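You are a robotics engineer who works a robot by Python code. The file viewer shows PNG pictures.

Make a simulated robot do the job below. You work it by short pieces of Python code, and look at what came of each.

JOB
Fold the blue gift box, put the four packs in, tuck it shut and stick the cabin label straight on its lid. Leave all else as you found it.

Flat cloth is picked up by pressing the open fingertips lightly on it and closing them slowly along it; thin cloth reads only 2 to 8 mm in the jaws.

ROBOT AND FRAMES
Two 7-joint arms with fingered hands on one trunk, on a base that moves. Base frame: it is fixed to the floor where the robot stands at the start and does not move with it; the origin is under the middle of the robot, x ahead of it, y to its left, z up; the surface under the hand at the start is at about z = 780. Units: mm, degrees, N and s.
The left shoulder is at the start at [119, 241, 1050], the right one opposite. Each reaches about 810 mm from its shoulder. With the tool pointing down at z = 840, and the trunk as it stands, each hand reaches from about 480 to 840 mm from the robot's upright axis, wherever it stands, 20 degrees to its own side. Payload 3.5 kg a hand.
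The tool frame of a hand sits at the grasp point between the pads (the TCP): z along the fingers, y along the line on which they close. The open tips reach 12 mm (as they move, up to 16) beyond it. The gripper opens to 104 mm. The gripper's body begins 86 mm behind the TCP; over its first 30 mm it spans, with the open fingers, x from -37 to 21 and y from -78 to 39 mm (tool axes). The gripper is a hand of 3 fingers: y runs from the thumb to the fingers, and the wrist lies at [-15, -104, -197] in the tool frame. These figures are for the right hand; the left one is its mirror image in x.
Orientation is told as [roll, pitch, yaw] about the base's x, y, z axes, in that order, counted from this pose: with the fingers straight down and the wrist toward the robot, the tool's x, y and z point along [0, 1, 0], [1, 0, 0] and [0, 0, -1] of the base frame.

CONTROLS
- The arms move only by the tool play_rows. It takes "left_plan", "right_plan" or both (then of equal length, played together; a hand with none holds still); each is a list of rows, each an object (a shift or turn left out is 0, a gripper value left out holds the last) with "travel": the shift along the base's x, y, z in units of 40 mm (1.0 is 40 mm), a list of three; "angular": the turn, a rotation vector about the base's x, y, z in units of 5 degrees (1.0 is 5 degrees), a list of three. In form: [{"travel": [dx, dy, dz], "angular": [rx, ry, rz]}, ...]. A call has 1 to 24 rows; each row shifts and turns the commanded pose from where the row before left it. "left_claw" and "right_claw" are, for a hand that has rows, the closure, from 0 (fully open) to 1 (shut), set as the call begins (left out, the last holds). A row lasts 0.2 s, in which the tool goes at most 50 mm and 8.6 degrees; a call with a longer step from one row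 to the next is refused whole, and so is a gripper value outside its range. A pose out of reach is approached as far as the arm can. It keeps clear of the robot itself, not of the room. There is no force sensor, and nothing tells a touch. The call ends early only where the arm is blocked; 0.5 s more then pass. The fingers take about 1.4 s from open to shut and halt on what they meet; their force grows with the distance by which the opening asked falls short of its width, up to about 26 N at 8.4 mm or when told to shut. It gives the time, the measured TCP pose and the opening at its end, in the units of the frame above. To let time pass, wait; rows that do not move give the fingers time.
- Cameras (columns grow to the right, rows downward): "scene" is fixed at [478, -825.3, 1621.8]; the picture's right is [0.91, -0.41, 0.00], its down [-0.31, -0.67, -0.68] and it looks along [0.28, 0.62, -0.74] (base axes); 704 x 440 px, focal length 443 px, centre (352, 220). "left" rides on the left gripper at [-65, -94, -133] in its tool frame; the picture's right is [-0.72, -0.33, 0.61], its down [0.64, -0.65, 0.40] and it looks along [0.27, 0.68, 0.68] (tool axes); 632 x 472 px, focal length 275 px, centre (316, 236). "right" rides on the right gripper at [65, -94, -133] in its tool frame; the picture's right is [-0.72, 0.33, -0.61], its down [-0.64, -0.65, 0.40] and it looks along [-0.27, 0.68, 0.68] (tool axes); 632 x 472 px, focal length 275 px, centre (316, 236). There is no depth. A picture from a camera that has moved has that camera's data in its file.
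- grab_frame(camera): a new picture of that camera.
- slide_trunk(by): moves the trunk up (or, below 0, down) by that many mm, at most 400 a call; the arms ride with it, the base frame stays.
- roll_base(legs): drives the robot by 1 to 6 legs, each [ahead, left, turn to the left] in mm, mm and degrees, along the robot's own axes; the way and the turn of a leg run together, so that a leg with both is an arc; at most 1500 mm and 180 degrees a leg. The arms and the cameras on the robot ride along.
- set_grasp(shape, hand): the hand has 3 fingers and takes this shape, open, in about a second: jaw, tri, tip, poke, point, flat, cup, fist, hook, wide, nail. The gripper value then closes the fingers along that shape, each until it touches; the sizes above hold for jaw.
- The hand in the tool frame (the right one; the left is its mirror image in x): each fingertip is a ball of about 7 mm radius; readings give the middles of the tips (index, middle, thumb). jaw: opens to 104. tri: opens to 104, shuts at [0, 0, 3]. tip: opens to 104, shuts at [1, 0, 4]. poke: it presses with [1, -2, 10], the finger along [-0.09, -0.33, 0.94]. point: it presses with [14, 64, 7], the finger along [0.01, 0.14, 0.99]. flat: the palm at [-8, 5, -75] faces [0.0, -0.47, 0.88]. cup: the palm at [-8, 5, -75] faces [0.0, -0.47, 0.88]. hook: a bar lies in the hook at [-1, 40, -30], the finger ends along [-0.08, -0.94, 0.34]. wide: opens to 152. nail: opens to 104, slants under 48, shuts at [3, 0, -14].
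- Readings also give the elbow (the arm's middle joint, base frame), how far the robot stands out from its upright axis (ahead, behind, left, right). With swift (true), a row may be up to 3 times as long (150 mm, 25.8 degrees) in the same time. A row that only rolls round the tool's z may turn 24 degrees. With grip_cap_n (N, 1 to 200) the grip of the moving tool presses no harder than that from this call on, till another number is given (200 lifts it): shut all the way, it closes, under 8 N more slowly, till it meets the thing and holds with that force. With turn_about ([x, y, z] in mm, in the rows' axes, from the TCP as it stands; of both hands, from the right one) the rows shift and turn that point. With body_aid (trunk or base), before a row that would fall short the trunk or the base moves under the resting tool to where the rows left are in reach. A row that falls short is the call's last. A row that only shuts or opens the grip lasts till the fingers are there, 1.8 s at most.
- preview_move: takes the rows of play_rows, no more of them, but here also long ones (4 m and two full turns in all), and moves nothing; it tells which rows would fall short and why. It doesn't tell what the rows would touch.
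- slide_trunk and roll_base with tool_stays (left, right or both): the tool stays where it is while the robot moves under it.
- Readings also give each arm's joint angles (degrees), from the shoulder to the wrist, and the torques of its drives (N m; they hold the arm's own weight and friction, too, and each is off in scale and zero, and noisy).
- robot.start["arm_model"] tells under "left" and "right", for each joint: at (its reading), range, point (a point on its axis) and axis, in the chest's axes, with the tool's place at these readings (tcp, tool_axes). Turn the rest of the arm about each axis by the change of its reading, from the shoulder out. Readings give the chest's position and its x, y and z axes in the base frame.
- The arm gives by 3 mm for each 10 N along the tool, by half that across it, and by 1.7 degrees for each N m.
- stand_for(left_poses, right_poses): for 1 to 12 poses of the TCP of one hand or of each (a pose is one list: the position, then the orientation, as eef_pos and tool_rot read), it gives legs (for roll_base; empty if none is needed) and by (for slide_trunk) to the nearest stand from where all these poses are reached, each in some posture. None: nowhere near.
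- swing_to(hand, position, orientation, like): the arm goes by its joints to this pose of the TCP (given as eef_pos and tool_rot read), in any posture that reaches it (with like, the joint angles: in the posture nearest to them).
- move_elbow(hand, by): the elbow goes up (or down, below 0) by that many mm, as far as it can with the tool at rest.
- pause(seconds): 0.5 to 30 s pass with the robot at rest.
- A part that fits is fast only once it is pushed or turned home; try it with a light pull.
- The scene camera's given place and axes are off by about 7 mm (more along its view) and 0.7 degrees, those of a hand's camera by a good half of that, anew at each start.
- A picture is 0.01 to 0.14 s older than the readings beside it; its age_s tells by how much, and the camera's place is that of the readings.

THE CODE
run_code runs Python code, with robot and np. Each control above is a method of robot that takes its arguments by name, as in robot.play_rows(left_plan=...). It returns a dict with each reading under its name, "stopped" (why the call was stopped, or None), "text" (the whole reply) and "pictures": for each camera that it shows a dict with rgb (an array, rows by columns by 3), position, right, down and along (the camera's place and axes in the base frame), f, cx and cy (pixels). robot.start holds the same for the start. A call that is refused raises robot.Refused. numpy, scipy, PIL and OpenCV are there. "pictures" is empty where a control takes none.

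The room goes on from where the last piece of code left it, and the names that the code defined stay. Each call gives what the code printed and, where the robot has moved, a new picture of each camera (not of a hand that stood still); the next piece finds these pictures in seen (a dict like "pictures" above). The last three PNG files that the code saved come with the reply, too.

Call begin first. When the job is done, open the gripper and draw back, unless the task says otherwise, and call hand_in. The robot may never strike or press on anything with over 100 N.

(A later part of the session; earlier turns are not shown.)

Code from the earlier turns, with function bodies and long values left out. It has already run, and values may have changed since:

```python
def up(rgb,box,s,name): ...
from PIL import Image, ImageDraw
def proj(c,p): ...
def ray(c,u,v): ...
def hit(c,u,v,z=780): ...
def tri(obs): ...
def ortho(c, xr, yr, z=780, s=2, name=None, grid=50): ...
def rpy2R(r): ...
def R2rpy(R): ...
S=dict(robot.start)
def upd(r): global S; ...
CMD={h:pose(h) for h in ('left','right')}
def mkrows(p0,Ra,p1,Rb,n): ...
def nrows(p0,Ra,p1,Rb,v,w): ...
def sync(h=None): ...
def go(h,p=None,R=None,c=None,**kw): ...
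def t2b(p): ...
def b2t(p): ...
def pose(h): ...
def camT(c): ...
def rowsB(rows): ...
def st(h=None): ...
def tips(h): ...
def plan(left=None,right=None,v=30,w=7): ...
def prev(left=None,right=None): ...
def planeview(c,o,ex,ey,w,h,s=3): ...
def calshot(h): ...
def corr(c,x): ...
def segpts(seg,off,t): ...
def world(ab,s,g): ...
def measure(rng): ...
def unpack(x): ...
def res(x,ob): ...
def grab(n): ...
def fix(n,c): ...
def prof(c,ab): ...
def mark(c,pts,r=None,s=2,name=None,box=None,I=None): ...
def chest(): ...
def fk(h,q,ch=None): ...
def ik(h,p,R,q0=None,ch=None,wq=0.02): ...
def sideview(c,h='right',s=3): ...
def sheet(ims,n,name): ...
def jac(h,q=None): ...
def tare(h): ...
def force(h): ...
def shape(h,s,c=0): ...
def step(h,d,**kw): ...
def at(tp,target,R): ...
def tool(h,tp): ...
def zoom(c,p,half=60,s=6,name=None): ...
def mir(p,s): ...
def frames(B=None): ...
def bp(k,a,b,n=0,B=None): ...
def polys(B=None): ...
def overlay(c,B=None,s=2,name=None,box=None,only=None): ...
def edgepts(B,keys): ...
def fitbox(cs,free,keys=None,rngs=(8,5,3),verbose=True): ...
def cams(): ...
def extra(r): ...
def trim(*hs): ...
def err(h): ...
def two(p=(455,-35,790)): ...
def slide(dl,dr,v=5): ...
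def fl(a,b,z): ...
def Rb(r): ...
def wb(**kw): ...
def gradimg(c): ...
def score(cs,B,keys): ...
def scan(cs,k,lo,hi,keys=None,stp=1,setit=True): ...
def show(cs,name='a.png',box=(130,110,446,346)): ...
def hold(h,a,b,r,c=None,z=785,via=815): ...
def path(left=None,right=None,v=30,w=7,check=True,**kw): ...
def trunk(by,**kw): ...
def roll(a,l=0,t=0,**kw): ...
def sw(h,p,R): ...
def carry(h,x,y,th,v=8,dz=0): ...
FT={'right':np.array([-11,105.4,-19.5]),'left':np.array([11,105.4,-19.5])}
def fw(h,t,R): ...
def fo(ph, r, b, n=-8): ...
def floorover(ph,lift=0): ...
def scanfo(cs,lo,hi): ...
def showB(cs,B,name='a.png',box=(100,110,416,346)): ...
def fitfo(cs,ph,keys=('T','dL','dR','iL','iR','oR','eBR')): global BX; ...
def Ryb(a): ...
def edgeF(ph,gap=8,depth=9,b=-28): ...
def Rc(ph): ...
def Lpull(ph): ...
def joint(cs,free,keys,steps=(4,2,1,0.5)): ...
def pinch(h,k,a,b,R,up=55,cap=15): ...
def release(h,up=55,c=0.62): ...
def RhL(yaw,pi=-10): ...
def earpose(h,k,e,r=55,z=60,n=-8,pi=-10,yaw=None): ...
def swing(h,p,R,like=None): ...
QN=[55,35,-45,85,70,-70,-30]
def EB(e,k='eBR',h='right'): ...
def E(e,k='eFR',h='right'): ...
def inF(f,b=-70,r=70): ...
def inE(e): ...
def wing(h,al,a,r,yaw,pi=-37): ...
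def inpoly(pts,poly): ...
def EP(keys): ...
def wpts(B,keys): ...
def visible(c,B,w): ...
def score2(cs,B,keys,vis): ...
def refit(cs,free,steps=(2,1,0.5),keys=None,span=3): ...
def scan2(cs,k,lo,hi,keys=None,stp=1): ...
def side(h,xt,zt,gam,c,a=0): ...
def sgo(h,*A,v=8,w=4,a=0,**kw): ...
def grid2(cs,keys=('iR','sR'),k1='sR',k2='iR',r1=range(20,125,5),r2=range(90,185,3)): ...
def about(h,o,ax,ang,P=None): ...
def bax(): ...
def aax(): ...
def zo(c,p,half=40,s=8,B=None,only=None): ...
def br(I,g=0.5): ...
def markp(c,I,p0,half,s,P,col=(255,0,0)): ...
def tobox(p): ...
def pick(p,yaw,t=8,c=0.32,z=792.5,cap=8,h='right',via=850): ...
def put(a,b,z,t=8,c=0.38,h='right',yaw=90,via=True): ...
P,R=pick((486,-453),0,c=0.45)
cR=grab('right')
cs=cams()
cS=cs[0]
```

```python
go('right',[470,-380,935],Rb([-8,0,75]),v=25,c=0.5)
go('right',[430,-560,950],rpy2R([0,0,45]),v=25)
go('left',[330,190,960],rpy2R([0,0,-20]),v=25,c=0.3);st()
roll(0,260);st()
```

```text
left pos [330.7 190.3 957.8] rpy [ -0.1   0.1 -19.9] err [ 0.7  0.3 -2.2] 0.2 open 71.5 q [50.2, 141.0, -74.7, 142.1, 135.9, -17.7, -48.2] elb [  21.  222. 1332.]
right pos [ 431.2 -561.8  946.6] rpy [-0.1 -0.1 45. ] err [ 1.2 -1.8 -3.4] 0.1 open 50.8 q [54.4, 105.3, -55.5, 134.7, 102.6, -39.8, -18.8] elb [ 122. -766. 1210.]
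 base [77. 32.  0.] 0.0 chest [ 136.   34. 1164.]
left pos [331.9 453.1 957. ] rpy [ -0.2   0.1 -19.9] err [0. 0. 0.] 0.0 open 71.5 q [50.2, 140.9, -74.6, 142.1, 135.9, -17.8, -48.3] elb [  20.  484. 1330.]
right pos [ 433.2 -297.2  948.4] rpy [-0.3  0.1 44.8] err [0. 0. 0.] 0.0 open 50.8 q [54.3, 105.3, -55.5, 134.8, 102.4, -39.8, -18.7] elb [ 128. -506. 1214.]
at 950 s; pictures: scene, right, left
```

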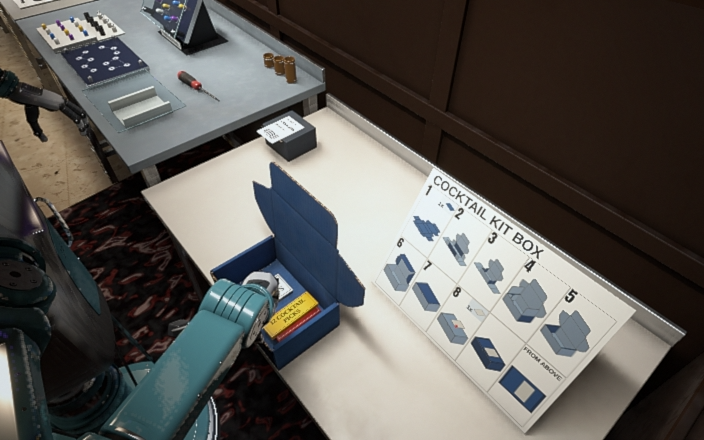

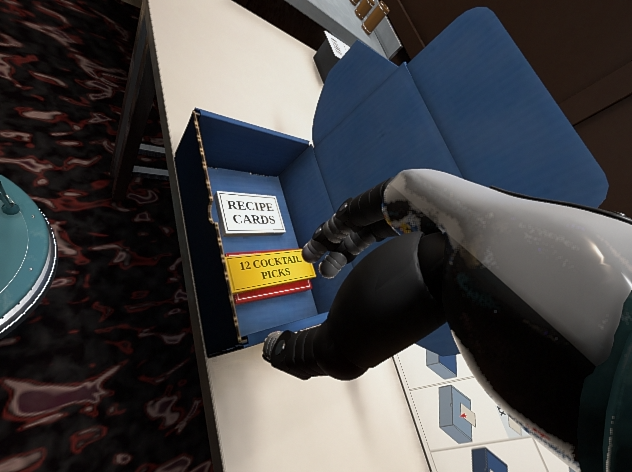

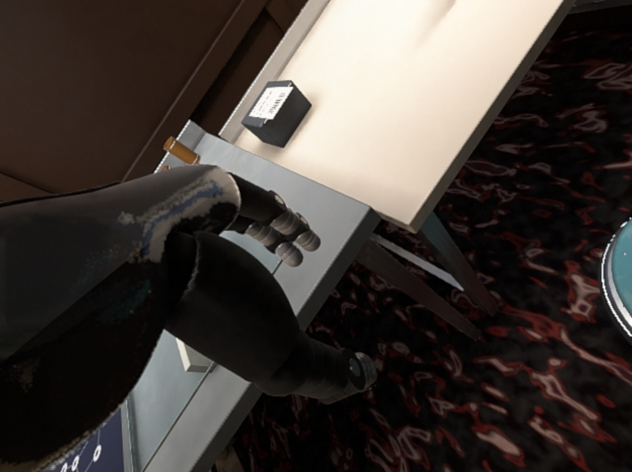

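```python
roll(0,0,-45);roll(55,55);st()
cL=grab('left');Image.fromarray(cL['rgb']).resize((1264,944),Image.LANCZOS).save('a.png')
print(fk('left',S['left_joint angles'])[2].round())
```

```text
base [76. 34.  0.] -45.0 chest [ 119.   -9. 1164.]
 base [151.  32.   0.] -44.9 chest [ 194.  -10. 1164.]
left pos [630.  150.9 957.9] rpy [  0.1   0.1 -64.8] err [0. 0. 0.] 0.0 open 71.5 q [50.1, 141.0, -74.6, 142.1, 135.9, -17.7, -48.2] elb [ 432.  393. 1331.]
right pos [ 170.5 -452.5  947.6] rpy [ 0.  -0.1  0.1] err [0. 0. 0.] 0.0 open 50.8 q [54.4, 105.3, -55.5, 134.7, 102.6, -39.8, -18.8] elb [-192. -386. 1208.]
[[ 330.   99. 1160.]
 [ 377.  146. 1161.]
 [ 385.  219. 1214.]
 [ 430.  392. 1330.]
 [ 500.  358. 1277.]
 [ 598.  251. 1156.]
 [ 612.  221. 1112.]]
at 954 s; pictures: scene, right, left, a.png
```

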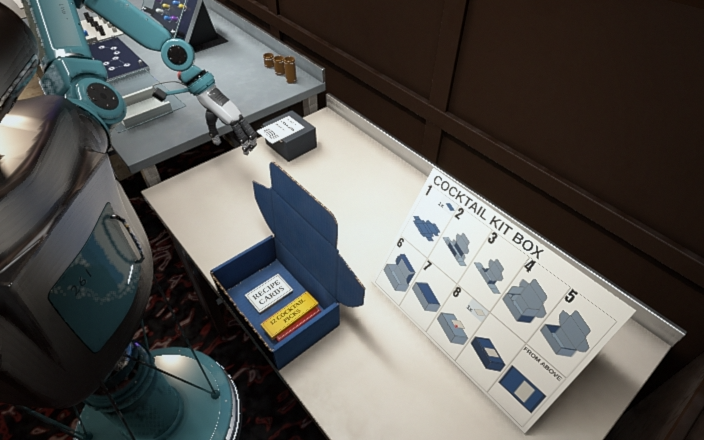

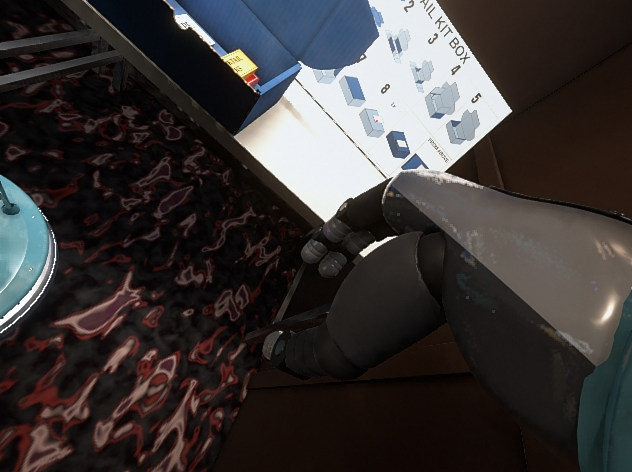

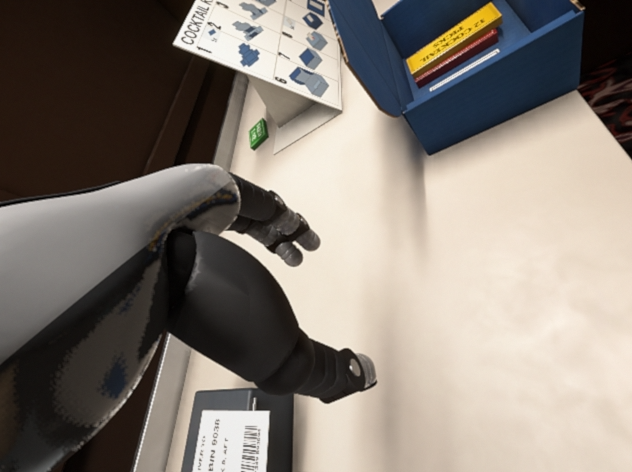

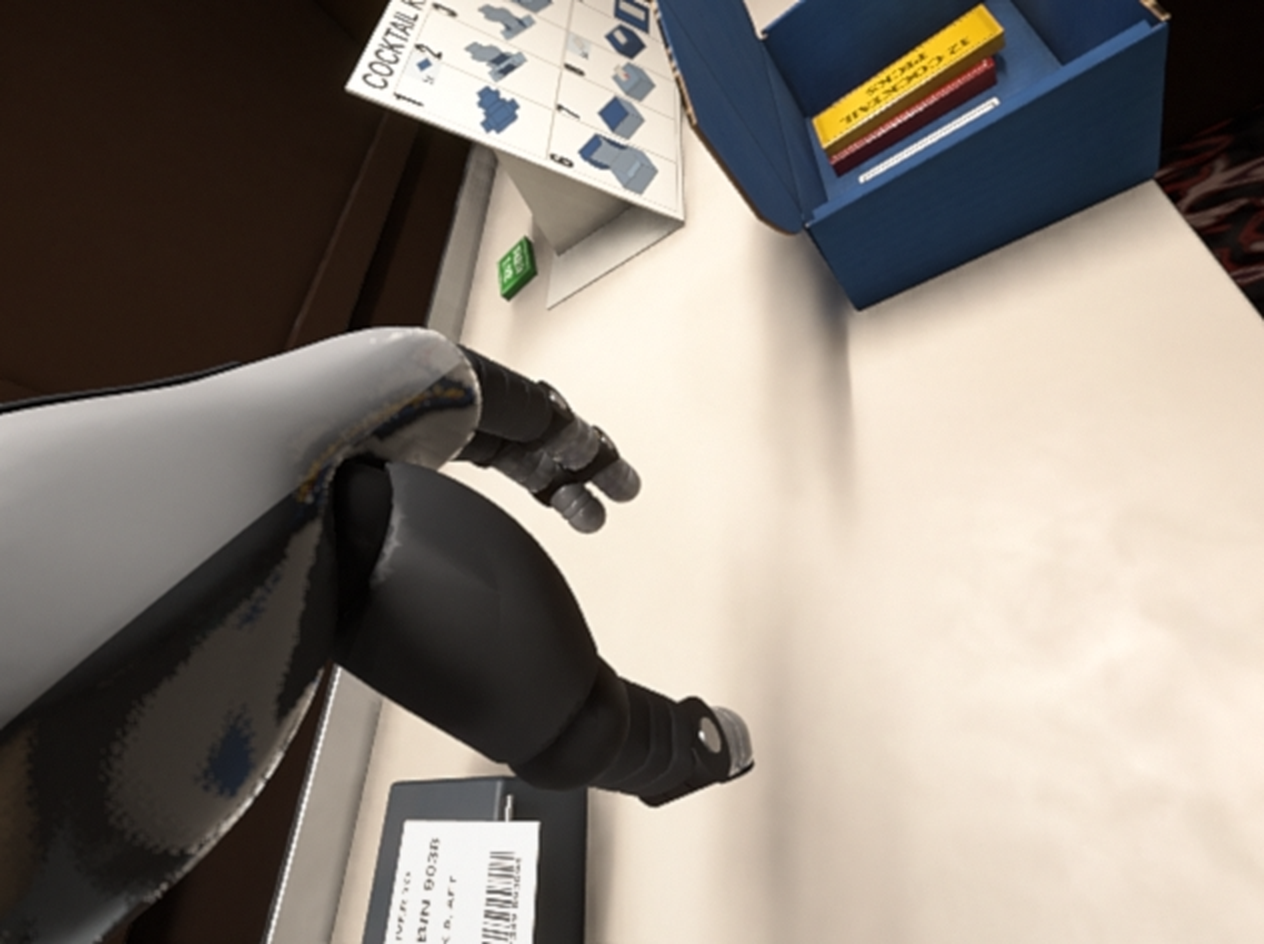

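```python
c0=cL
go('left',[810,-70,900],rpy2R([0,-5,-75]),v=25);st('left')
c1=grab('left')
sheet([ortho(c1,(780,1080),(-520,-220),z=795,s=3,grid=20),ortho(c0,(780,1080),(-520,-220),z=795,s=3,grid=20)],2,'a.png')
```

```text
left pos [810.9 -69.2 901.3] rpy [ -0.2  -4.9 -75. ] err [0.9 0.8 1.3] 0.2 open 71.5 q [-41.2, 115.5, 21.8, 95.2, 134.5, -19.4, -37.7] elb [ 655.  250. 1232.]
at 957 s; pictures: scene, left, a.png
```

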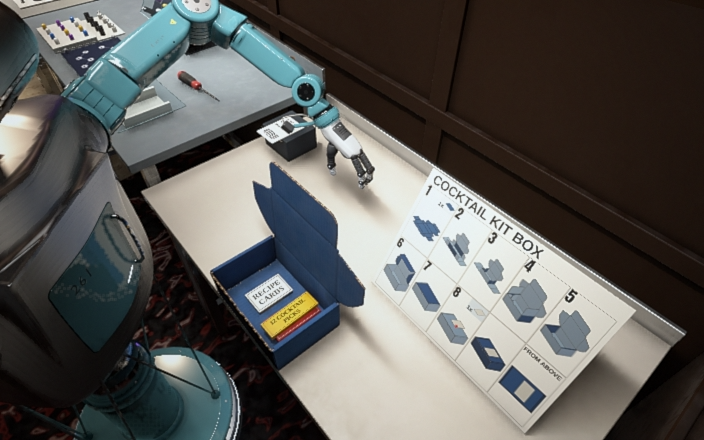

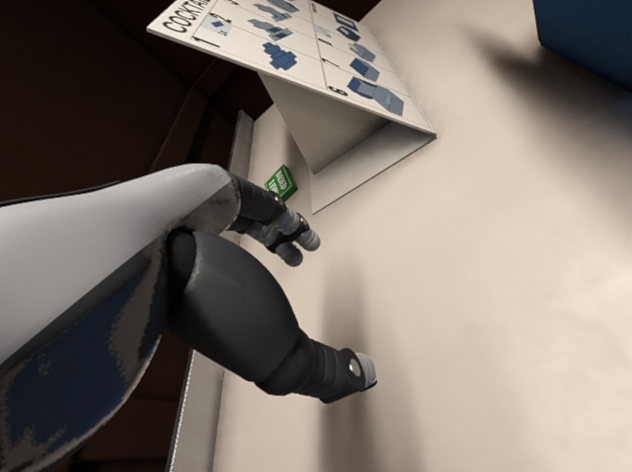

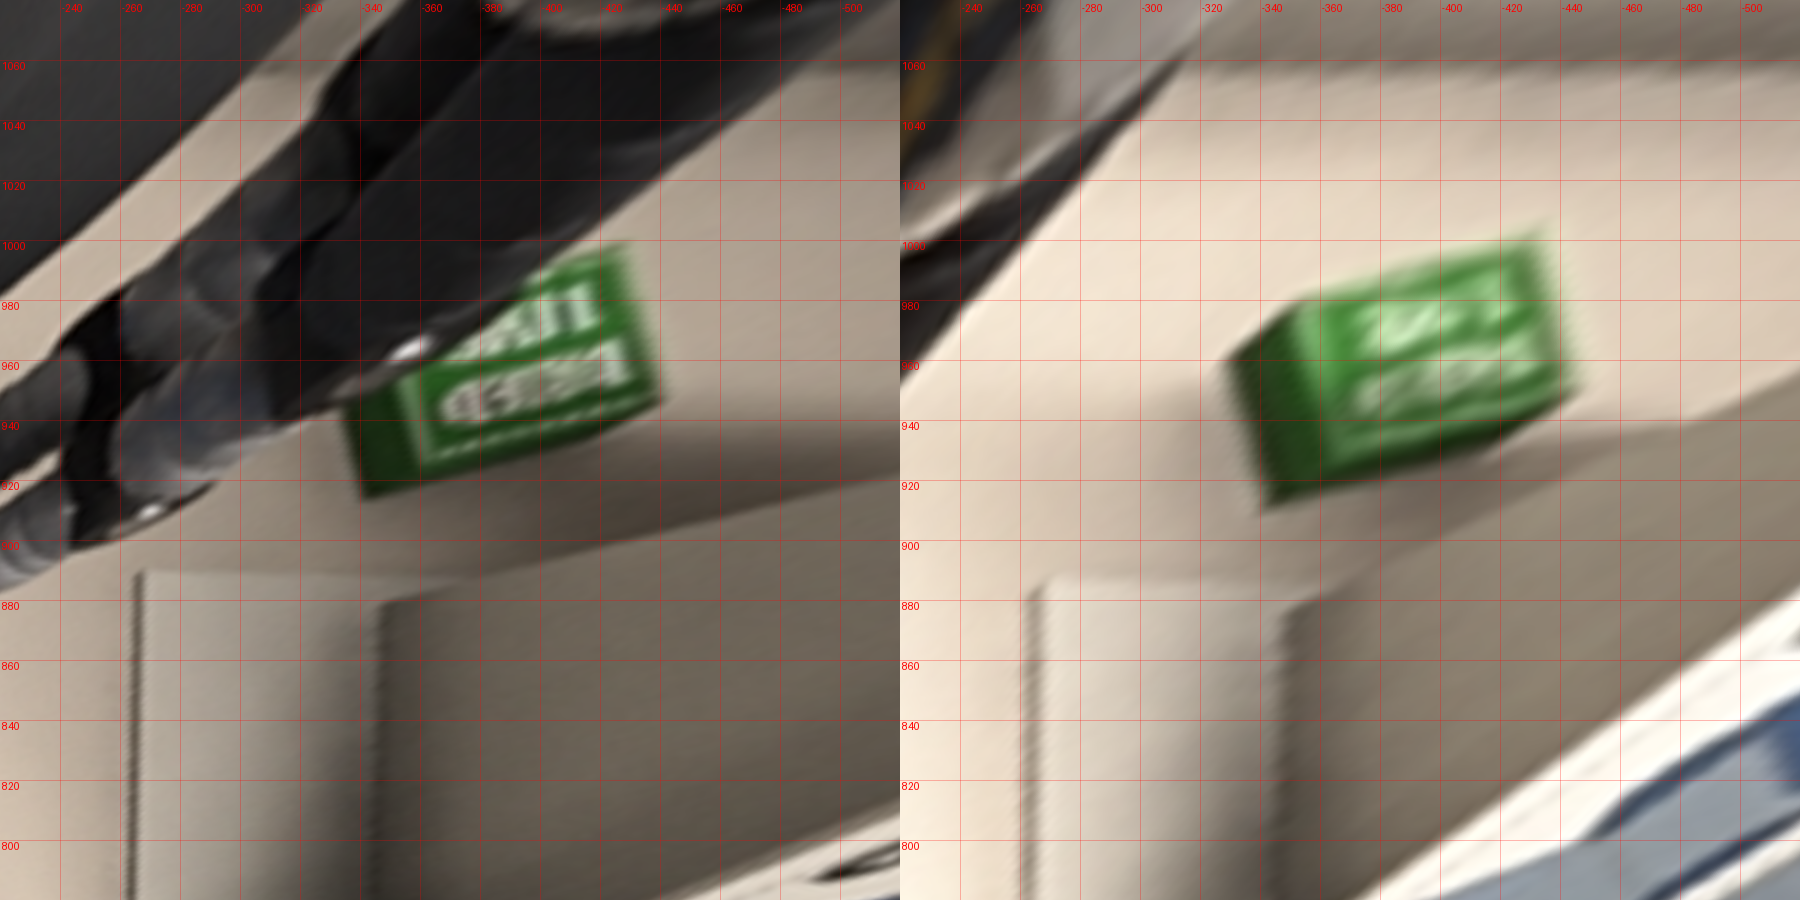

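```python
go('left',[760,-20,930],rpy2R([0,-10,-75]),v=25)
r=upd(robot.slide_trunk(by=-110,tool_stays='left'));print(extra(r));sync();st();print(chest()[0].round(),S['chest axes'][0])
shape('left','flat');print(S['left_fingertips'],FT['left'])
for yaw in (-70,-80):
  for pi_ in (-20,-12):
    P_=fw('left',[959,-382,803],rpy2R([0,pi_,yaw]))
    q,e=ik('left',*P_);J=fk('left',q)[2];print(yaw,pi_,sw('left',*P_),q.round(),round(e,1),'el',J[3].round(),'cam',(P_[0]+P_[1]@[-65,-94,-133]).round(),'tips',[(P_[0]+P_[1]@t).round().tolist() for t in S['left_fingertips']])
```

```text
left pos [759.7 -20.9 931.7] rpy [  0.   -9.9 -74.8] err [0. 0. 0.] 0.0 open 71.5 q [37.0, 120.9, -31.3, 121.1, 139.6, -27.0, -36.5] elb [ 578.  328. 1192.]
right pos [ 171.9 -454.1  836.4] rpy [-0.1 -0.1  0.1] err [0. 0. 0.] 0.0 open 50.8 q [54.7, 116.8, -56.3, 141.4, 109.4, -29.9, -26.5] elb [-171. -378. 1153.]
[ 225.  -38. 1057.] [0.8363, -0.4733, -0.2767]
[[-11.3, 92.2, -18.9], [10.4, 102.5, -15.0], [-48.0, 50.9, -43.4]] [ 11.  105.4 -19.5]
-70 -20 (555, array([ 875., -139.,  898.])) [ 79.  36. -64.  47.  98. -30. -36.] 0.0 el [687.  64. 947.] cam [ 810. -195.  841.] tips [[934.0, -378.0, 798.0], [958.0, -381.0, 798.0], [883.0, -346.0, 807.0]]
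-70 -12 (558, array([ 880., -153.,  933.])) [ 85.  35. -67.  45.  91. -39. -28.] 0.0 el [691.  51. 967.] cam [ 813. -203.  873.] tips [[934.0, -378.0, 800.0], [958.0, -380.0, 798.0], [884.0, -347.0, 815.0]]
-80 -20 (587, array([ 918., -128.,  898.])) [ 86.  23. -55.  12. 117. -48. -77.] 2.7 el [672.  -7. 971.] cam [ 845. -172.  841.] tips [[935.0, -374.0, 798.0], [958.0, -381.0, 798.0], [891.0, -334.0, 807.0]]
-80 -12 (588, array([ 921., -143.,  933.])) [ 91.  23. -62.  12. 110. -51. -66.] 3.3 el [673. -15. 989.] cam [ 846. -180.  873.] tips [[935.0, -373.0, 800.0], [958.0, -380.0, 798.0], [891.0, -335.0, 815.0]]
at 961 s; pictures: scene, right, left
```

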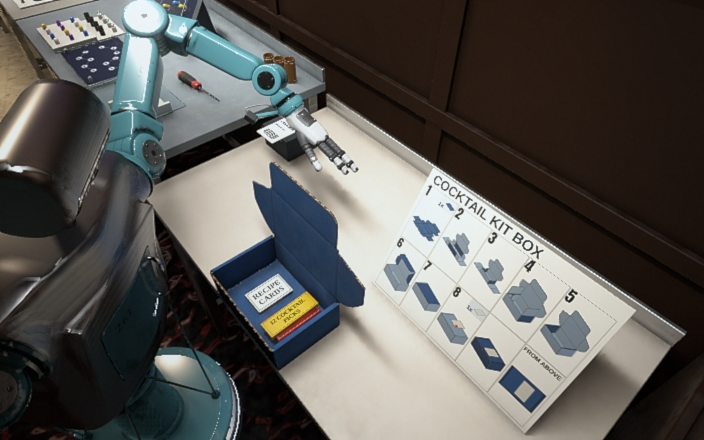

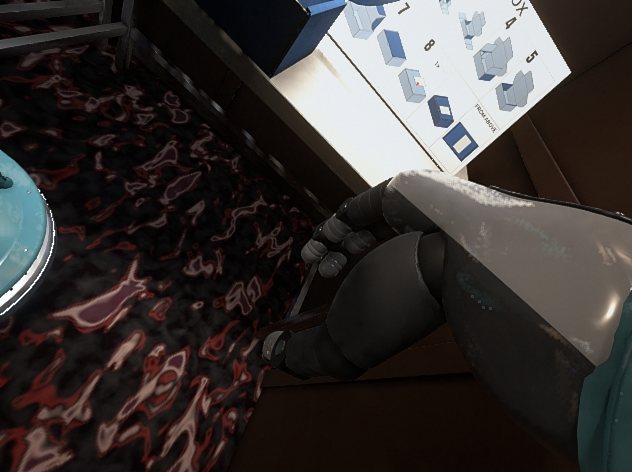

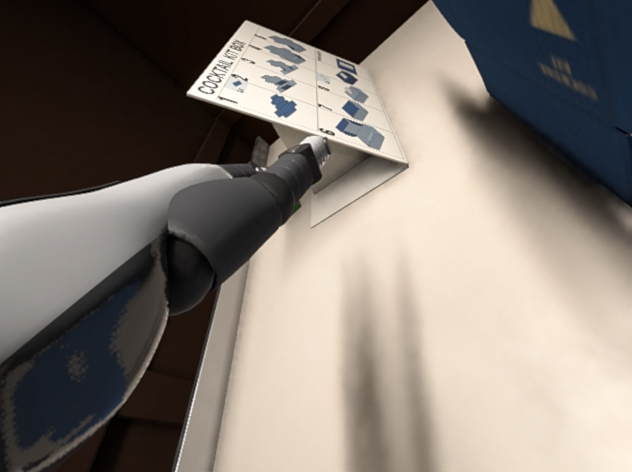

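```python
roll(28,40,tool_stays='left');sync()
Rf=rpy2R([0,-18,-73])
go('left',*fw('left',[930,-250,860],Rf),v=20);st('left')
print(fk('left',S['left_joint angles'])[2].round())
go('left',*fw('left',[955,-320,830],Rf),v=12);st('left');print(tips('left').round())
print(fk('left',S['left_joint angles'])[2].round())
```

```text
base [202.  38.   0.] -44.9 chest [ 272.  -30. 1058.]
left pos [ 892.9 -163.1  807.2] rpy [  0.1 -18.2 -72.8] err [ 0.9  0.1 -1.7] 0.3 open 96.1 q [-48.7, 116.1, 38.1, 95.2, 130.4, -6.5, -33.1] elb [ 744.  209. 1096.]
[[ 409.   79. 1052.]
 [ 456.  127. 1052.]
 [ 539.  159. 1069.]
 [ 744.  211. 1095.]
 [ 799.  147. 1056.]
 [ 859.   -7.  963.]
 [ 872.  -50.  932.]]
left pos [ 916.7 -233.4  779.4] rpy [  0.  -18.  -72.8] err [-0.2 -0.3  0.5] 0.2 open 96.1 q [-66.8, 128.3, 54.0, 77.6, 140.6, -8.5, -41.9] elb [ 760.  141. 1060.]
[[ 930. -317.  832.]
 [ 955. -321.  830.]
 [ 889. -283.  841.]]
[[ 408.   80. 1052.]
 [ 455.  128. 1052.]
 [ 545.  139. 1059.]
 [ 758.  140. 1061.]
 [ 816.   77. 1024.]
 [ 883.  -76.  934.]
 [ 896. -119.  903.]]
at 968 s; pictures: scene, right, left
```

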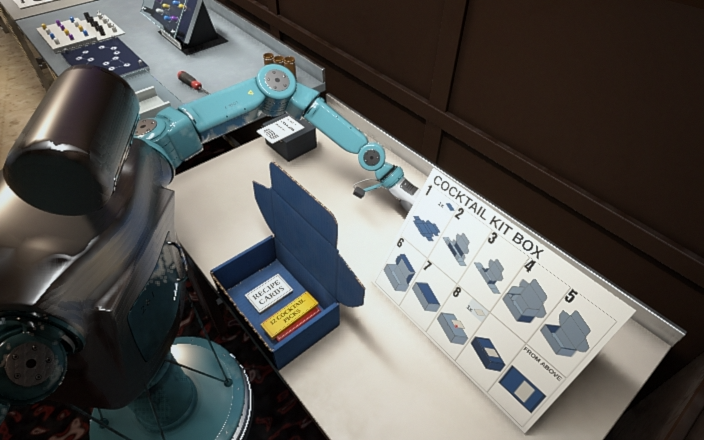

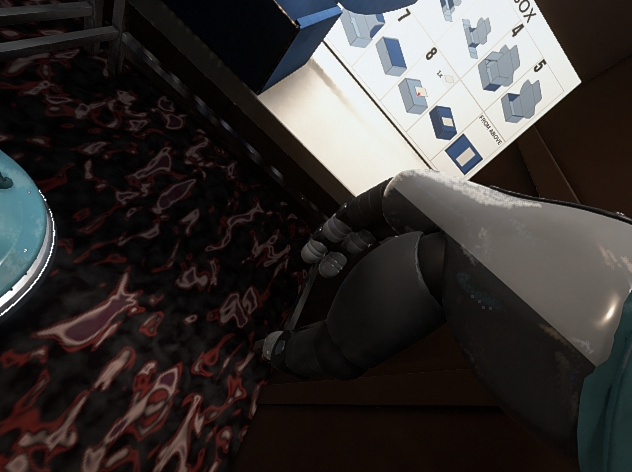

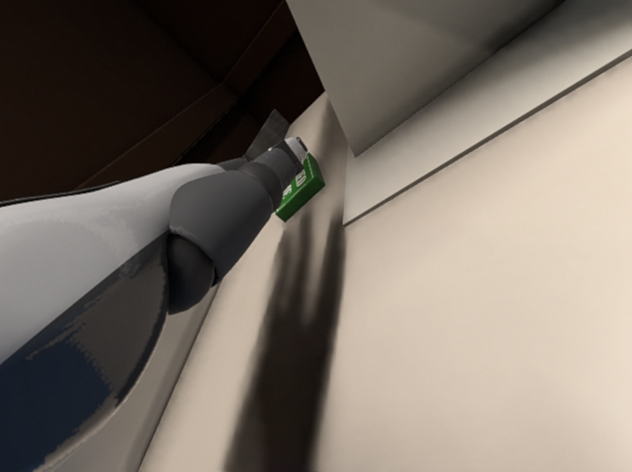

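```python
c1=grab('left');print(hit(c1,285,222,780).round(),hit(c1,326,185,780).round(),hit(c1,345,225,780).round(),hit(c1,356,157,783).round())
Pt=fw('left',[970,-380,803],Rf)
print(sw('left',*Pt))
prev(left=[fw('left',[970,-380,822],Rf),Pt])
for q0 in (None,QN):
    q,e=ik('left',*Pt,q0);print(q.round(),e,fk('left',q)[2][[2,3,4]].round().tolist())
```

```text
[ 979. -350.  780.] [ 924. -363.  780.] [ 899. -284.  780.] [ 886. -366.  783.]
(537, array([ 900., -136.,  907.]))
left hand would fall short: row 1, 2 (row 1: joint 1, 5 at its end (1 is at the shoulder); short by 32.0 mm and 0.0 degrees; another posture of the arm reaches the last pose; with body_aid the robot looks for a place from which the rows are in reach)
left fingertips at the last pose, as now bent (base frame): [[1020.0, -341.0, 805.0], [1045.0, -338.0, 802.0], [971.0, -319.0, 813.0]]
[-66. 145.  43.  64. 164.  -6. -52.] 17.955127444240375 [[544.0, 112.0, 1062.0], [749.0, 56.0, 1067.0], [809.0, -5.0, 1029.0]]
[ 66.  31. -33.  57.  69. -45. -30.] 0.00830117182020963 [[530.0, 118.0, 1002.0], [711.0, 72.0, 900.0], [783.0, 13.0, 888.0]]
at 968 s; pictures: scene
```

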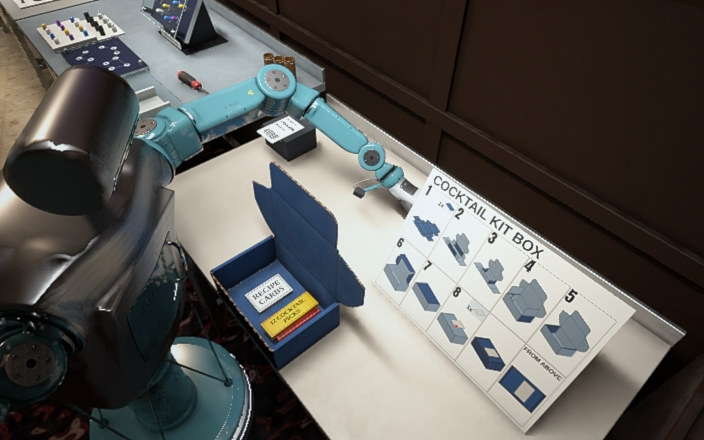

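```python
go('left',*fw('left',[930,-240,860],Rf),v=15)
go('left',*fw('left',[915,-215,905],Rf),v=15);st('left')
r=upd(robot.move_elbow(hand='left',by=-130));print(extra(r));st('left')
print(fk('left',S['left_joint angles'])[2].round())
```

```text
left pos [ 878.2 -130.6  853.4] rpy [  0.1 -18.1 -72.7] err [ 1.3 -2.5 -0.5] 0.4 open 96.1 q [-24.8, 113.2, 18.2, 103.7, 133.5, -8.6, -33.7] elb [ 722.  251. 1131.]
left hand out of reach, approached as far as the arm can: row 1
left pos [ 877.1 -130.3  853.2] rpy [  0.1 -18.1 -72.7] err [ 0.2 -2.2 -0.7] 0.4 open 96.1 q [-56.4, 100.8, 63.2, 104.6, 96.9, -24.6, -7.6] elb [ 717.  276. 1058.]
[[ 410.   79. 1046.]
 [ 458.  126. 1046.]
 [ 532.  177. 1051.]
 [ 721.  275. 1058.]
 [ 779.  203. 1042.]
 [ 844.   28. 1008.]
 [ 858.  -15.  976.]]
at 972 s; pictures: scene, left
```

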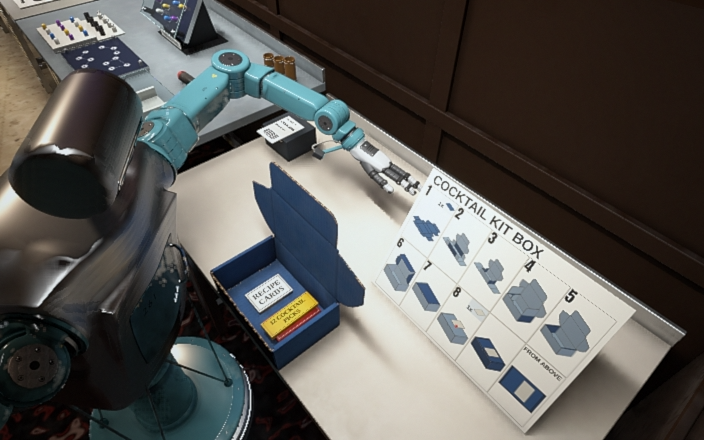

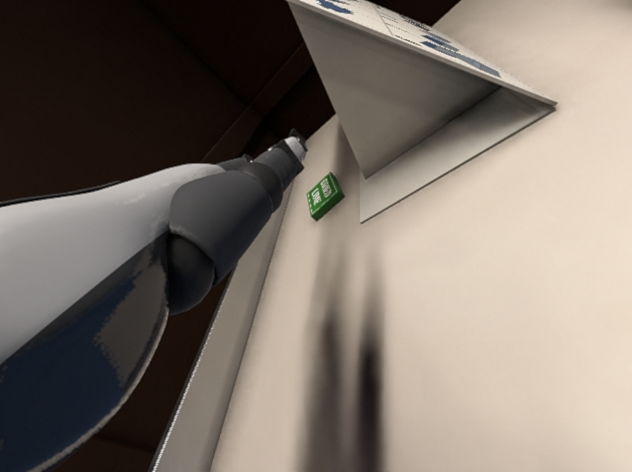

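```python
go('left',*fw('left',[880,-130,980],Rf),v=20);st('left')
def swingcheck(h,p,R,seed,n=9,tp=None):
    qT,e=ik(h,np.array(p,float),R,seed);print('target',qT.round(),round(e,2));q0=np.array(S[h+'_joint angles'])
    for t in np.linspace(0,1,n):
        p_,R_,J=fk(h,q0+(qT-q0)*t);print(p_.round(),'tip',(p_+R_@(FT[h] if tp is None else tp)).round(),'wr',J[5].round(),'el',J[3].round(),'cam',(p_+R_@[-65 if h=='left' else 65,-94,-133]).round())
    return qT
pT,RT_=CMD['left']
qT=swingcheck('left',pT,RT_,[55,55,-45,115,90,-50,-10])
```

```text
left pos [841.4 -43.3 929.2] rpy [  0.1 -18.3 -72.8] err [-0.5 -0.2  0.3] 0.4 open 96.1 q [-42.9, 81.4, 71.0, 117.2, 100.5, -47.3, -11.1] elb [ 664.  345. 1026.]
target [ 69. 101. -50. 117. 112. -36. -17.] 0.02
[841. -45. 929.] tip [ 879. -132.  981.] wr [ 807.  113. 1084.] el [ 664.  346. 1026.] cam [ 740.   60. 1026.]
[829. -69. 927.] tip [ 862. -157.  980.] wr [ 807.   94. 1079.] el [ 675.  335. 1025.] cam [ 736.   44. 1023.]
[818. -87. 927.] tip [ 848. -176.  980.] wr [ 806.   77. 1079.] el [ 685.  325. 1031.] cam [ 732.   32. 1023.]
[812. -96. 928.] tip [ 839. -187.  980.] wr [ 804.   67. 1081.] el [ 690.  319. 1041.] cam [ 729.   24. 1024.]
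[811. -98. 928.] tip [ 836. -190.  980.] wr [ 803.   62. 1084.] el [ 692.  317. 1053.] cam [ 728.   21. 1026.]
[815. -93. 929.] tip [ 840. -185.  980.] wr [ 804.   66. 1087.] el [ 689.  320. 1065.] cam [ 730.   25. 1028.]
[823. -81. 930.] tip [ 850. -172.  980.] wr [ 805.   76. 1089.] el [ 681.  327. 1075.] cam [ 733.   33. 1029.]
[832. -63. 931.] tip [ 864. -153.  980.] wr [ 807.   93. 1089.] el [ 671.  337. 1081.] cam [ 737.   46. 1029.]
[842. -43. 929.] tip [ 880. -130.  980.] wr [ 809.  115. 1084.] el [ 657.  349. 1080.] cam [ 742.   63. 1026.]
at 974 s; pictures: scene, left
```

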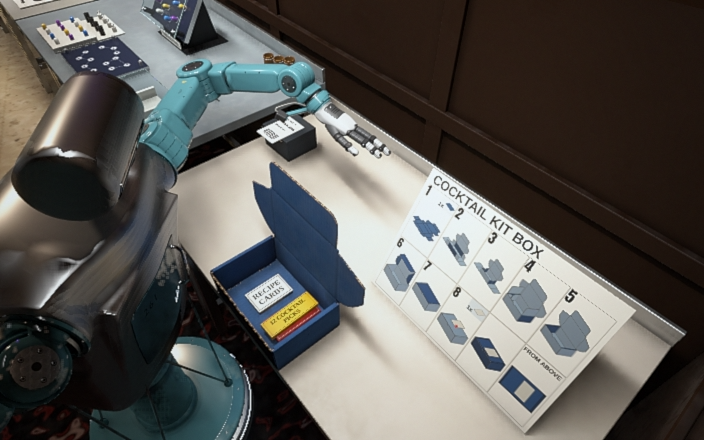

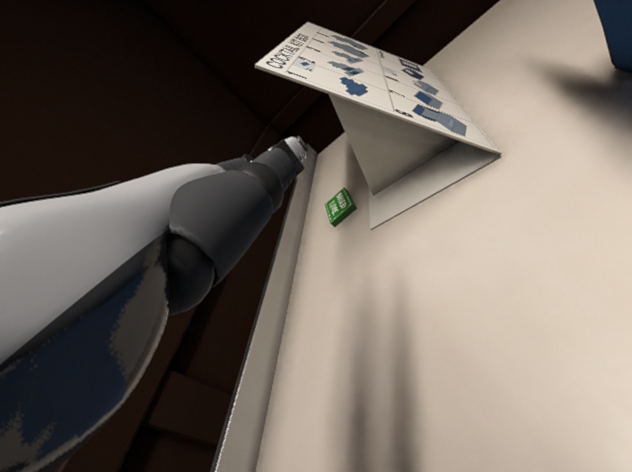

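```python
r=upd(robot.move_elbow(hand='left',by=-60));print(extra(r));st('left')
prev(left=[fw('left',[925,-230,880],Rf),fw('left',[955,-320,830],Rf),fw('left',[970,-380,822],Rf),Pt])
```

```text
left pos [842.5 -43.5 927.9] rpy [  0.1 -18.2 -72.8] err [ 0.6 -0.4 -1. ] 0.3 open 96.1 q [3.3, 73.1, 33.5, 116.8, 92.1, -60.2, -9.8] elb [666. 328. 970.]
every row is in reach
left fingertips at the last pose, as now bent (base frame): [[1019.0, -341.0, 805.0], [1045.0, -339.0, 802.0], [971.0, -319.0, 813.0]]
at 976 s; pictures: scene
```

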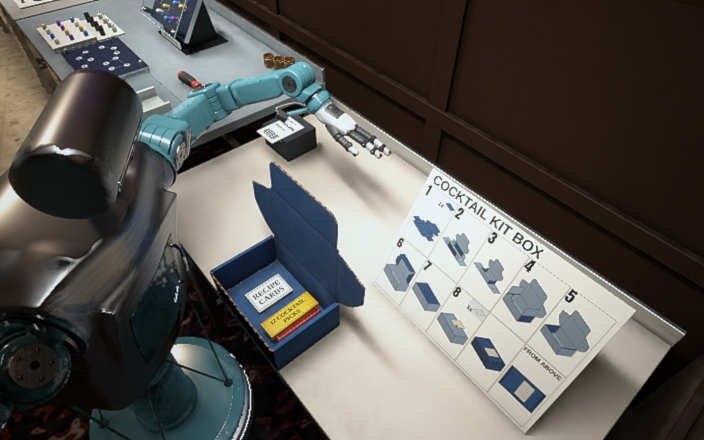

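```python
for t in ([905,-190,950],[925,-240,900],[945,-290,860],[960,-335,835],[970,-380,822]):
    go('left',*fw('left',t,Rf),v=15);J=fk('left',S['left_joint angles'])[2];print(t,err('left'),np.round(S['left_joint angles']),J[2].round(),J[3].round(),J[4].round())
print(tips('left').round())
```

```text
[905, -190, 950] [-0.7 -1.8  0.1] [ -4. 104.  13. 109. 111. -24. -14.] [ 525.  183. 1065.] [ 701.  295. 1107.] [ 762.  225. 1094.]
[925, -240, 900] [-0.5 -2.6  0.1] [-34. 114.  30. 100. 121. -11. -21.] [ 536.  164. 1068.] [ 733.  231. 1114.] [ 790.  164. 1082.]
[945, -290, 860] [-1.8  0.1  0.7] [-54. 122.  46.  88. 127.  -9. -27.] [ 544.  149. 1061.] [ 753.  178. 1085.] [ 810.  112. 1050.]
[960, -335, 835] [-1.2 -1.3  0.7] [-66. 130.  56.  75. 134. -11. -35.] [ 547.  134. 1053.] [ 760.  127. 1056.] [ 819.   63. 1023.]
PREVIEW: ['left hand would fall short: row 1 (row 1: joint 1, 5 at its end (1 is at the shoulder); short by 13.0 mm and 0.0 degrees; another posture of the arm reaches the last pose; with body_aid the robot looks for a place from which the rows are in reach)', 'left fingertips at the last pose, as now bent (base frame): [[1019.0, -341.0, 824.0], [1045.0, -339.0, 821.0], [971.0, -319.0, 833.0]]']
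Traceback (most recent call last):
  File "code157", line 2, in <module>
    go('left',*fw('left',t,Rf),v=15);J=fk('left',S['left_joint angles'])[2];print(t,err('left'),np.round(S['left_joint angles']),J[2].round(),J[3].round(),J[4].round())
    ~~^^^^^^^^^^^^^^^^^^^^^^^^^^^^^^
  File "code4", line 48, in go
    return path(**{h:[(p,R)],h[0]+'c':c},**kw)
  File "code43", line 10, in path
    print('PREVIEW:',t.split('\n')[0:2]); raise RuntimeError('not moved')
                                          ^^^^^^^^^^^^^^^^^^^^^^^^^^^^^^^
RuntimeError: not moved
at 982 s; pictures: scene, left
```

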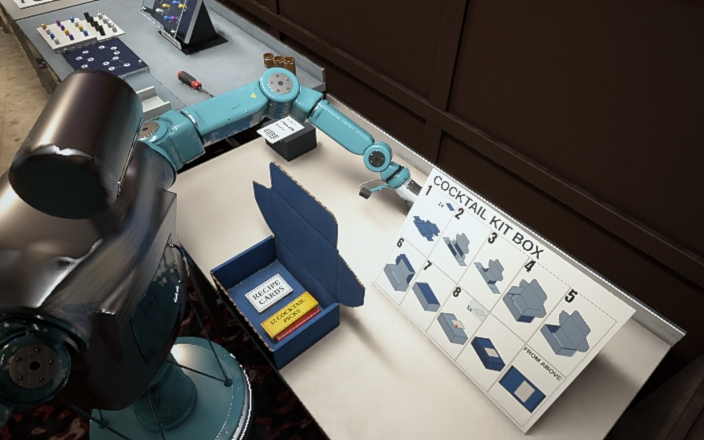

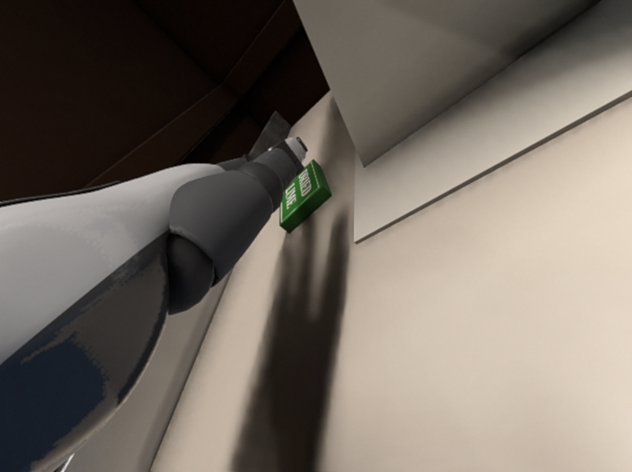

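```python
path(left=[fw('left',t,Rf) for t in ([945,-290,860],[915,-210,905],[880,-105,985])],v=20);st('left')
pT,RT_=CMD['left']
qT=swingcheck('left',pT,RT_,[65,70,-55,115,100,-45,-10],n=7)
```

```text
left pos [841.7 -18.9 933.2] rpy [  0.1 -18.  -72.7] err [-0.2 -0.8 -0.7] 0.3 open 96.1 q [50.0, 111.9, -39.8, 116.6, 133.7, -27.5, -35.6] elb [ 634.  354. 1137.]
target [ 78. 104. -59. 116. 117. -38. -23.] 0.01
[842. -19. 932.] tip [ 880. -106.  983.] wr [ 809.  139. 1088.] el [ 635.  353. 1137.] cam [ 741.   86. 1030.]
[842. -16. 933.] tip [ 880. -103.  984.] wr [ 809.  142. 1088.] el [ 635.  357. 1127.] cam [ 741.   89. 1030.]
[841. -15. 933.] tip [ 880. -101.  984.] wr [ 809.  143. 1087.] el [ 635.  360. 1118.] cam [ 741.   91. 1030.]
[841. -15. 933.] tip [ 880. -101.  985.] wr [ 809.  144. 1087.] el [ 635.  362. 1108.] cam [ 741.   91. 1030.]
[841. -15. 933.] tip [ 880. -101.  985.] wr [ 809.  144. 1088.] el [ 637.  364. 1099.] cam [ 741.   91. 1030.]
[841. -16. 933.] tip [ 880. -103.  985.] wr [ 809.  142. 1088.] el [ 639.  364. 1090.] cam [ 741.   90. 1031.]
[842. -18. 934.] tip [ 880. -105.  985.] wr [ 809.  140. 1089.] el [ 641.  363. 1082.] cam [ 742.   88. 1031.]
at 986 s; pictures: scene, left
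```

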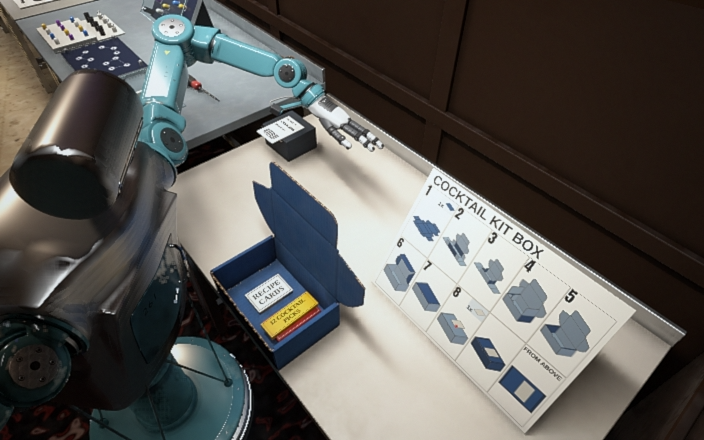

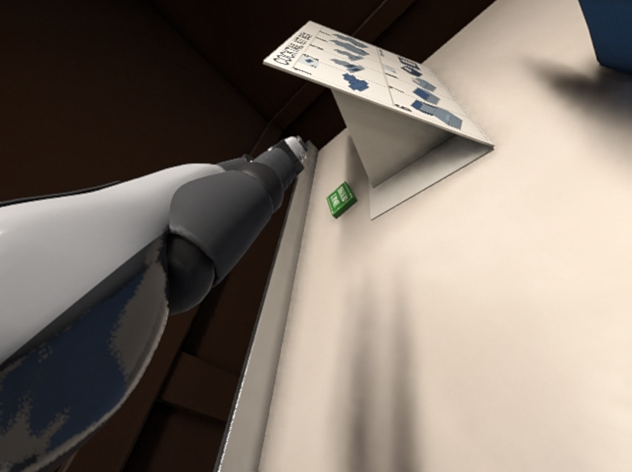

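```python
pT,RT_=fw('left',[925,-225,930],Rf)
qT=swingcheck('left',pT,RT_,[70,55,-55,100,85,-45,-10],n=9)
```

```text
target [ 71.  75. -49. 102.  89. -42.  -8.] 0.0
[842. -19. 932.] tip [ 880. -106.  983.] wr [ 809.  139. 1088.] el [ 635.  353. 1137.] cam [ 741.   86. 1030.]
[848. -27. 924.] tip [ 887. -114.  975.] wr [ 817.  132. 1078.] el [ 647.  351. 1116.] cam [ 749.   80. 1021.]
[855. -37. 915.] tip [ 893. -123.  967.] wr [ 826.  123. 1069.] el [ 659.  346. 1096.] cam [ 757.   71. 1013.]
[861. -49. 907.] tip [ 899. -136.  959.] wr [ 833.  112. 1060.] el [ 670.  339. 1077.] cam [ 764.   59. 1004.]
[867. -63. 899.] tip [ 905. -150.  951.] wr [ 840.   98. 1052.] el [ 682.  329. 1059.] cam [770.  46. 997.]
[873. -79. 892.] tip [ 911. -166.  944.] wr [ 845.   81. 1045.] el [ 693.  316. 1042.] cam [776.  29. 990.]
[878. -97. 886.] tip [ 916. -184.  938.] wr [ 850.   63. 1040.] el [ 704.  301. 1027.] cam [780.  11. 984.]
[ 883. -117.  882.] tip [ 921. -204.  933.] wr [ 853.   42. 1036.] el [ 714.  284. 1014.] cam [784. -10. 979.]
[ 887. -138.  879.] tip [ 925. -225.  930.] wr [ 854.   20. 1034.] el [ 723.  265. 1003.] cam [787. -32. 976.]
at 986 s; pictures: none, as the robot has not moved
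```

```python
swing('left',pT,RT_,qT)
pT,RT_=fw('left',[940,-275,885],Rf)
qT=swingcheck('left',pT,RT_,[75,55,-55,85,85,-40,-10],n=3)
swing('left',pT,RT_,qT)
for t in ([958,-330,845],[970,-380,822]):
    go('left',*fw('left',t,Rf),v=12);J=fk('left',S['left_joint angles'])[2];print(t,err('left'),np.round(S['left_joint angles']),J[2].round(),J[3].round(),J[4].round())
print(tips('left').round())
```

```text
left pos [ 887.2 -138.7  878.5] rpy [ -0.2 -17.9 -72.8] err [ 0.3 -0.6 -0.4] 0.3 open 96.1 q [70.3, 74.9, -49.1, 101.4, 88.9, -42.7, -7.7] elb [ 722.  265. 1004.]
target [ 72.  65. -55.  92.  84. -39.  -9.] 0.0
[ 886. -141.  880.] tip [ 925. -227.  931.] wr [ 854.   17. 1035.] el [ 723.  262. 1003.] cam [786. -35. 977.]
[ 896. -164.  857.] tip [ 934. -250.  908.] wr [ 864.   -6. 1012.] el [731. 240. 989.] cam [796. -58. 955.]
[ 902. -188.  834.] tip [ 940. -275.  885.] wr [869. -30. 989.] el [737. 216. 976.] cam [802. -82. 931.]

left pos [ 902.  -188.4  834.8] rpy [ -0.1 -17.9 -72.9] err [ 0.  -0.3  0.9] 0.2 open 96.1 q [72.7, 64.4, -54.9, 92.0, 83.2, -39.8, -8.3] elb [738. 214. 976.]
[958, -330, 845] [-0.6 -0.   0.7] [ 74.  52. -56.  77.  81. -38. -14.] [ 541.  142. 1015.] [742. 153. 948.] [805.  84. 941.]
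[970, -380, 822] [ 0.2  1.1 -0.6] [ 77.  40. -57.  62.  82. -38. -21.] [ 541.  124. 1011.] [738.  93. 937.] [805.  29. 925.]
[[ 945. -375.  823.]
 [ 971. -380.  821.]
 [ 905. -342.  832.]]
at 991 s; pictures: scene, left
```

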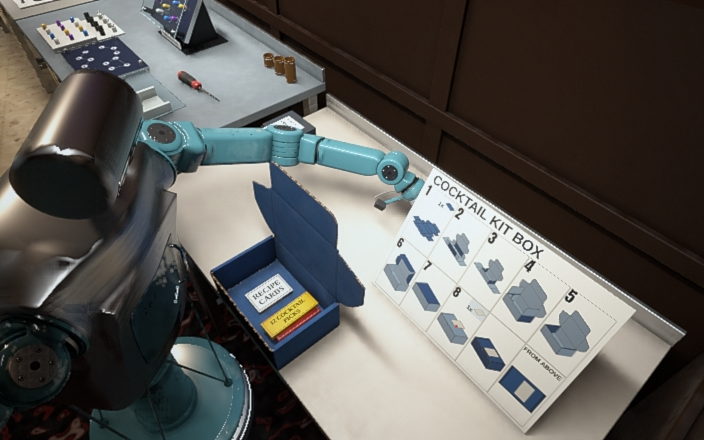

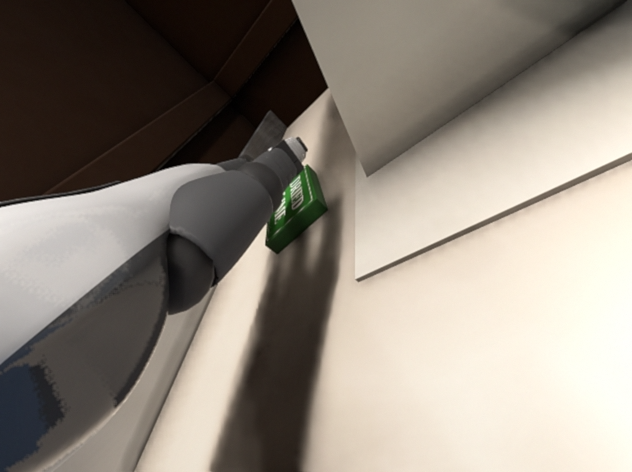

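```python
for z in (806,801,796):
    go('left',*fw('left',[970,-383,z],Rf),v=4);print(z,err('left'),tips('left').round().tolist())
c1=grab('left');print(hit(c1,*proj(c1,[925,-362,780]),780))
step('left',[-4,50,0],v=5);print(err('left'),tips('left').round().tolist())
c2=grab('left')
sheet([ortho(c1,(860,1040),(-460,-240),z=780,s=3,grid=20),ortho(c2,(860,1040),(-460,-240),z=780,s=3,grid=20)],2,'a.png')
```

```text
806 [ 0.9 -1.  -0.6] [[946.0, -380.0, 807.0], [971.0, -385.0, 805.0], [905.0, -347.0, 816.0]]
801 [0.9 0.5 0. ] [[946.0, -379.0, 802.0], [971.0, -383.0, 800.0], [905.0, -345.0, 812.0]]
796 [1.8 0.1 1.6] [[947.0, -379.0, 799.0], [973.0, -383.0, 800.0], [906.0, -345.0, 808.0]]
[ 924.96429081 -361.96934888  780.        ]
[-0.3  0.9  0.9] [[940.0, -328.0, 799.0], [965.0, -333.0, 799.0], [900.0, -294.0, 808.0]]
at 997 s; pictures: scene, left, a.png
```

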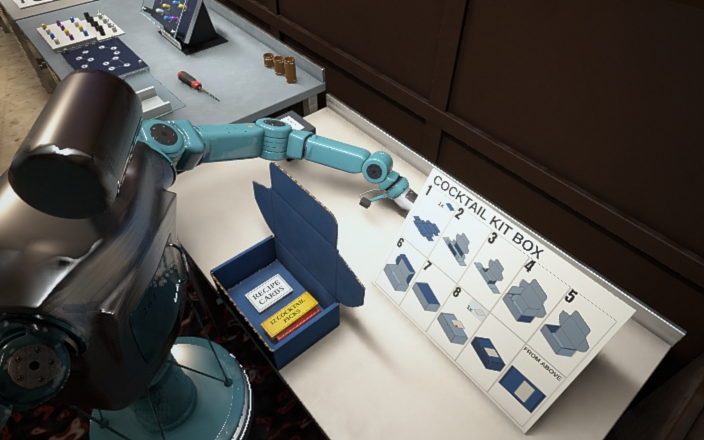

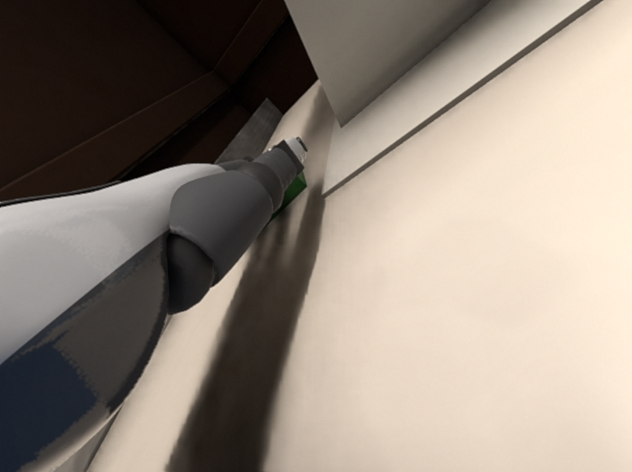

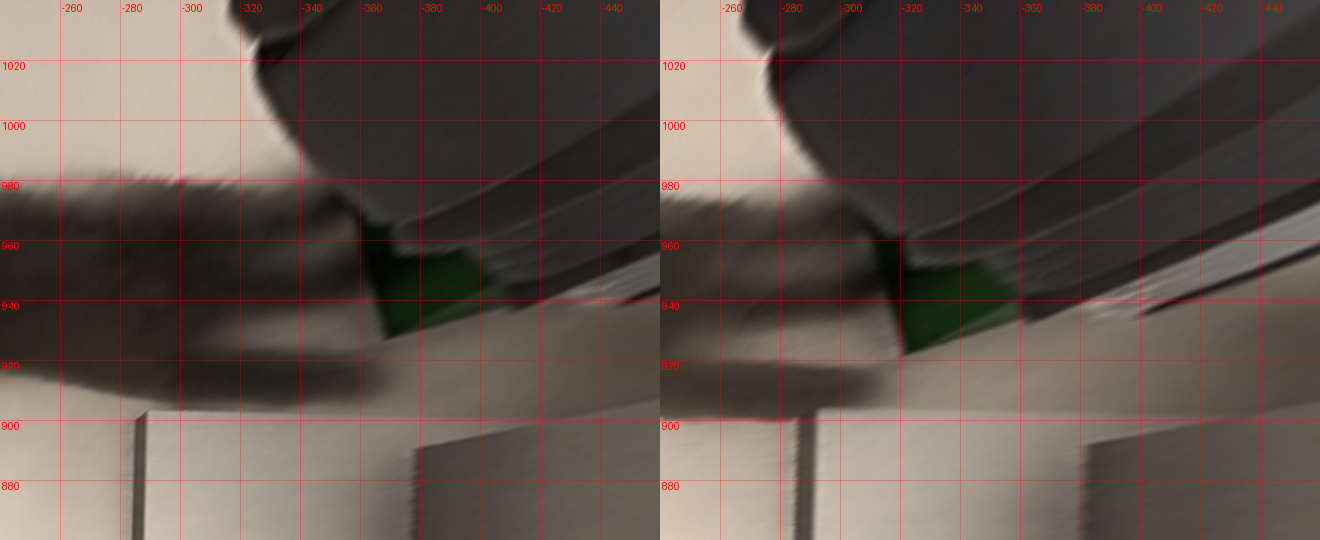

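```python
for t in ([964,-280,796],[955,-235,796],[930,-205,796]):
    go('left',*fw('left',t,Rf),v=6);J=fk('left',S['left_joint angles'])[2];print(t,err('left'),np.round(S['left_joint angles']),J[3].round(),J[4].round(),J[5].round())
step('left',[0,0,25],v=8);step('left',[0,0,70],v=15)
shape('left','jaw')
go('left',[890,-150,880],rpy2R([6,0,-75]),v=15);st('left')
c1=grab('left');ortho(c1,(820,1020),(-340,-120),z=795,s=4,grid=20).save('a.png')
```

```text
[964, -280, 796] [-0.7 -1.2  2.3] [ 64.  57. -54.  78.  90. -32. -25.] [730. 191. 935.] [797. 129. 917.] [891. -35. 900.]
[955, -235, 796] [-1.7  0.1  2.6] [ 58.  65. -51.  86.  94. -29. -27.] [722. 234. 948.] [789. 172. 926.] [882.   9. 900.]
[930, -205, 796] [-0.8  0.7  1.5] [ 52.  73. -51.  95.  95. -24. -24.] [711. 269. 967.] [775. 206. 941.] [858.  41. 900.]
left pos [ 887.5 -149.7  881.3] rpy [  6.   -0.1 -74.9] err [-2.5  0.3  1.3] 0.1 open 96.0 q [82.6, 61.4, -51.4, 94.2, 76.2, -70.6, -4.5] elb [748. 195. 999.]
at 1009 s; pictures: scene, left, a.png
```

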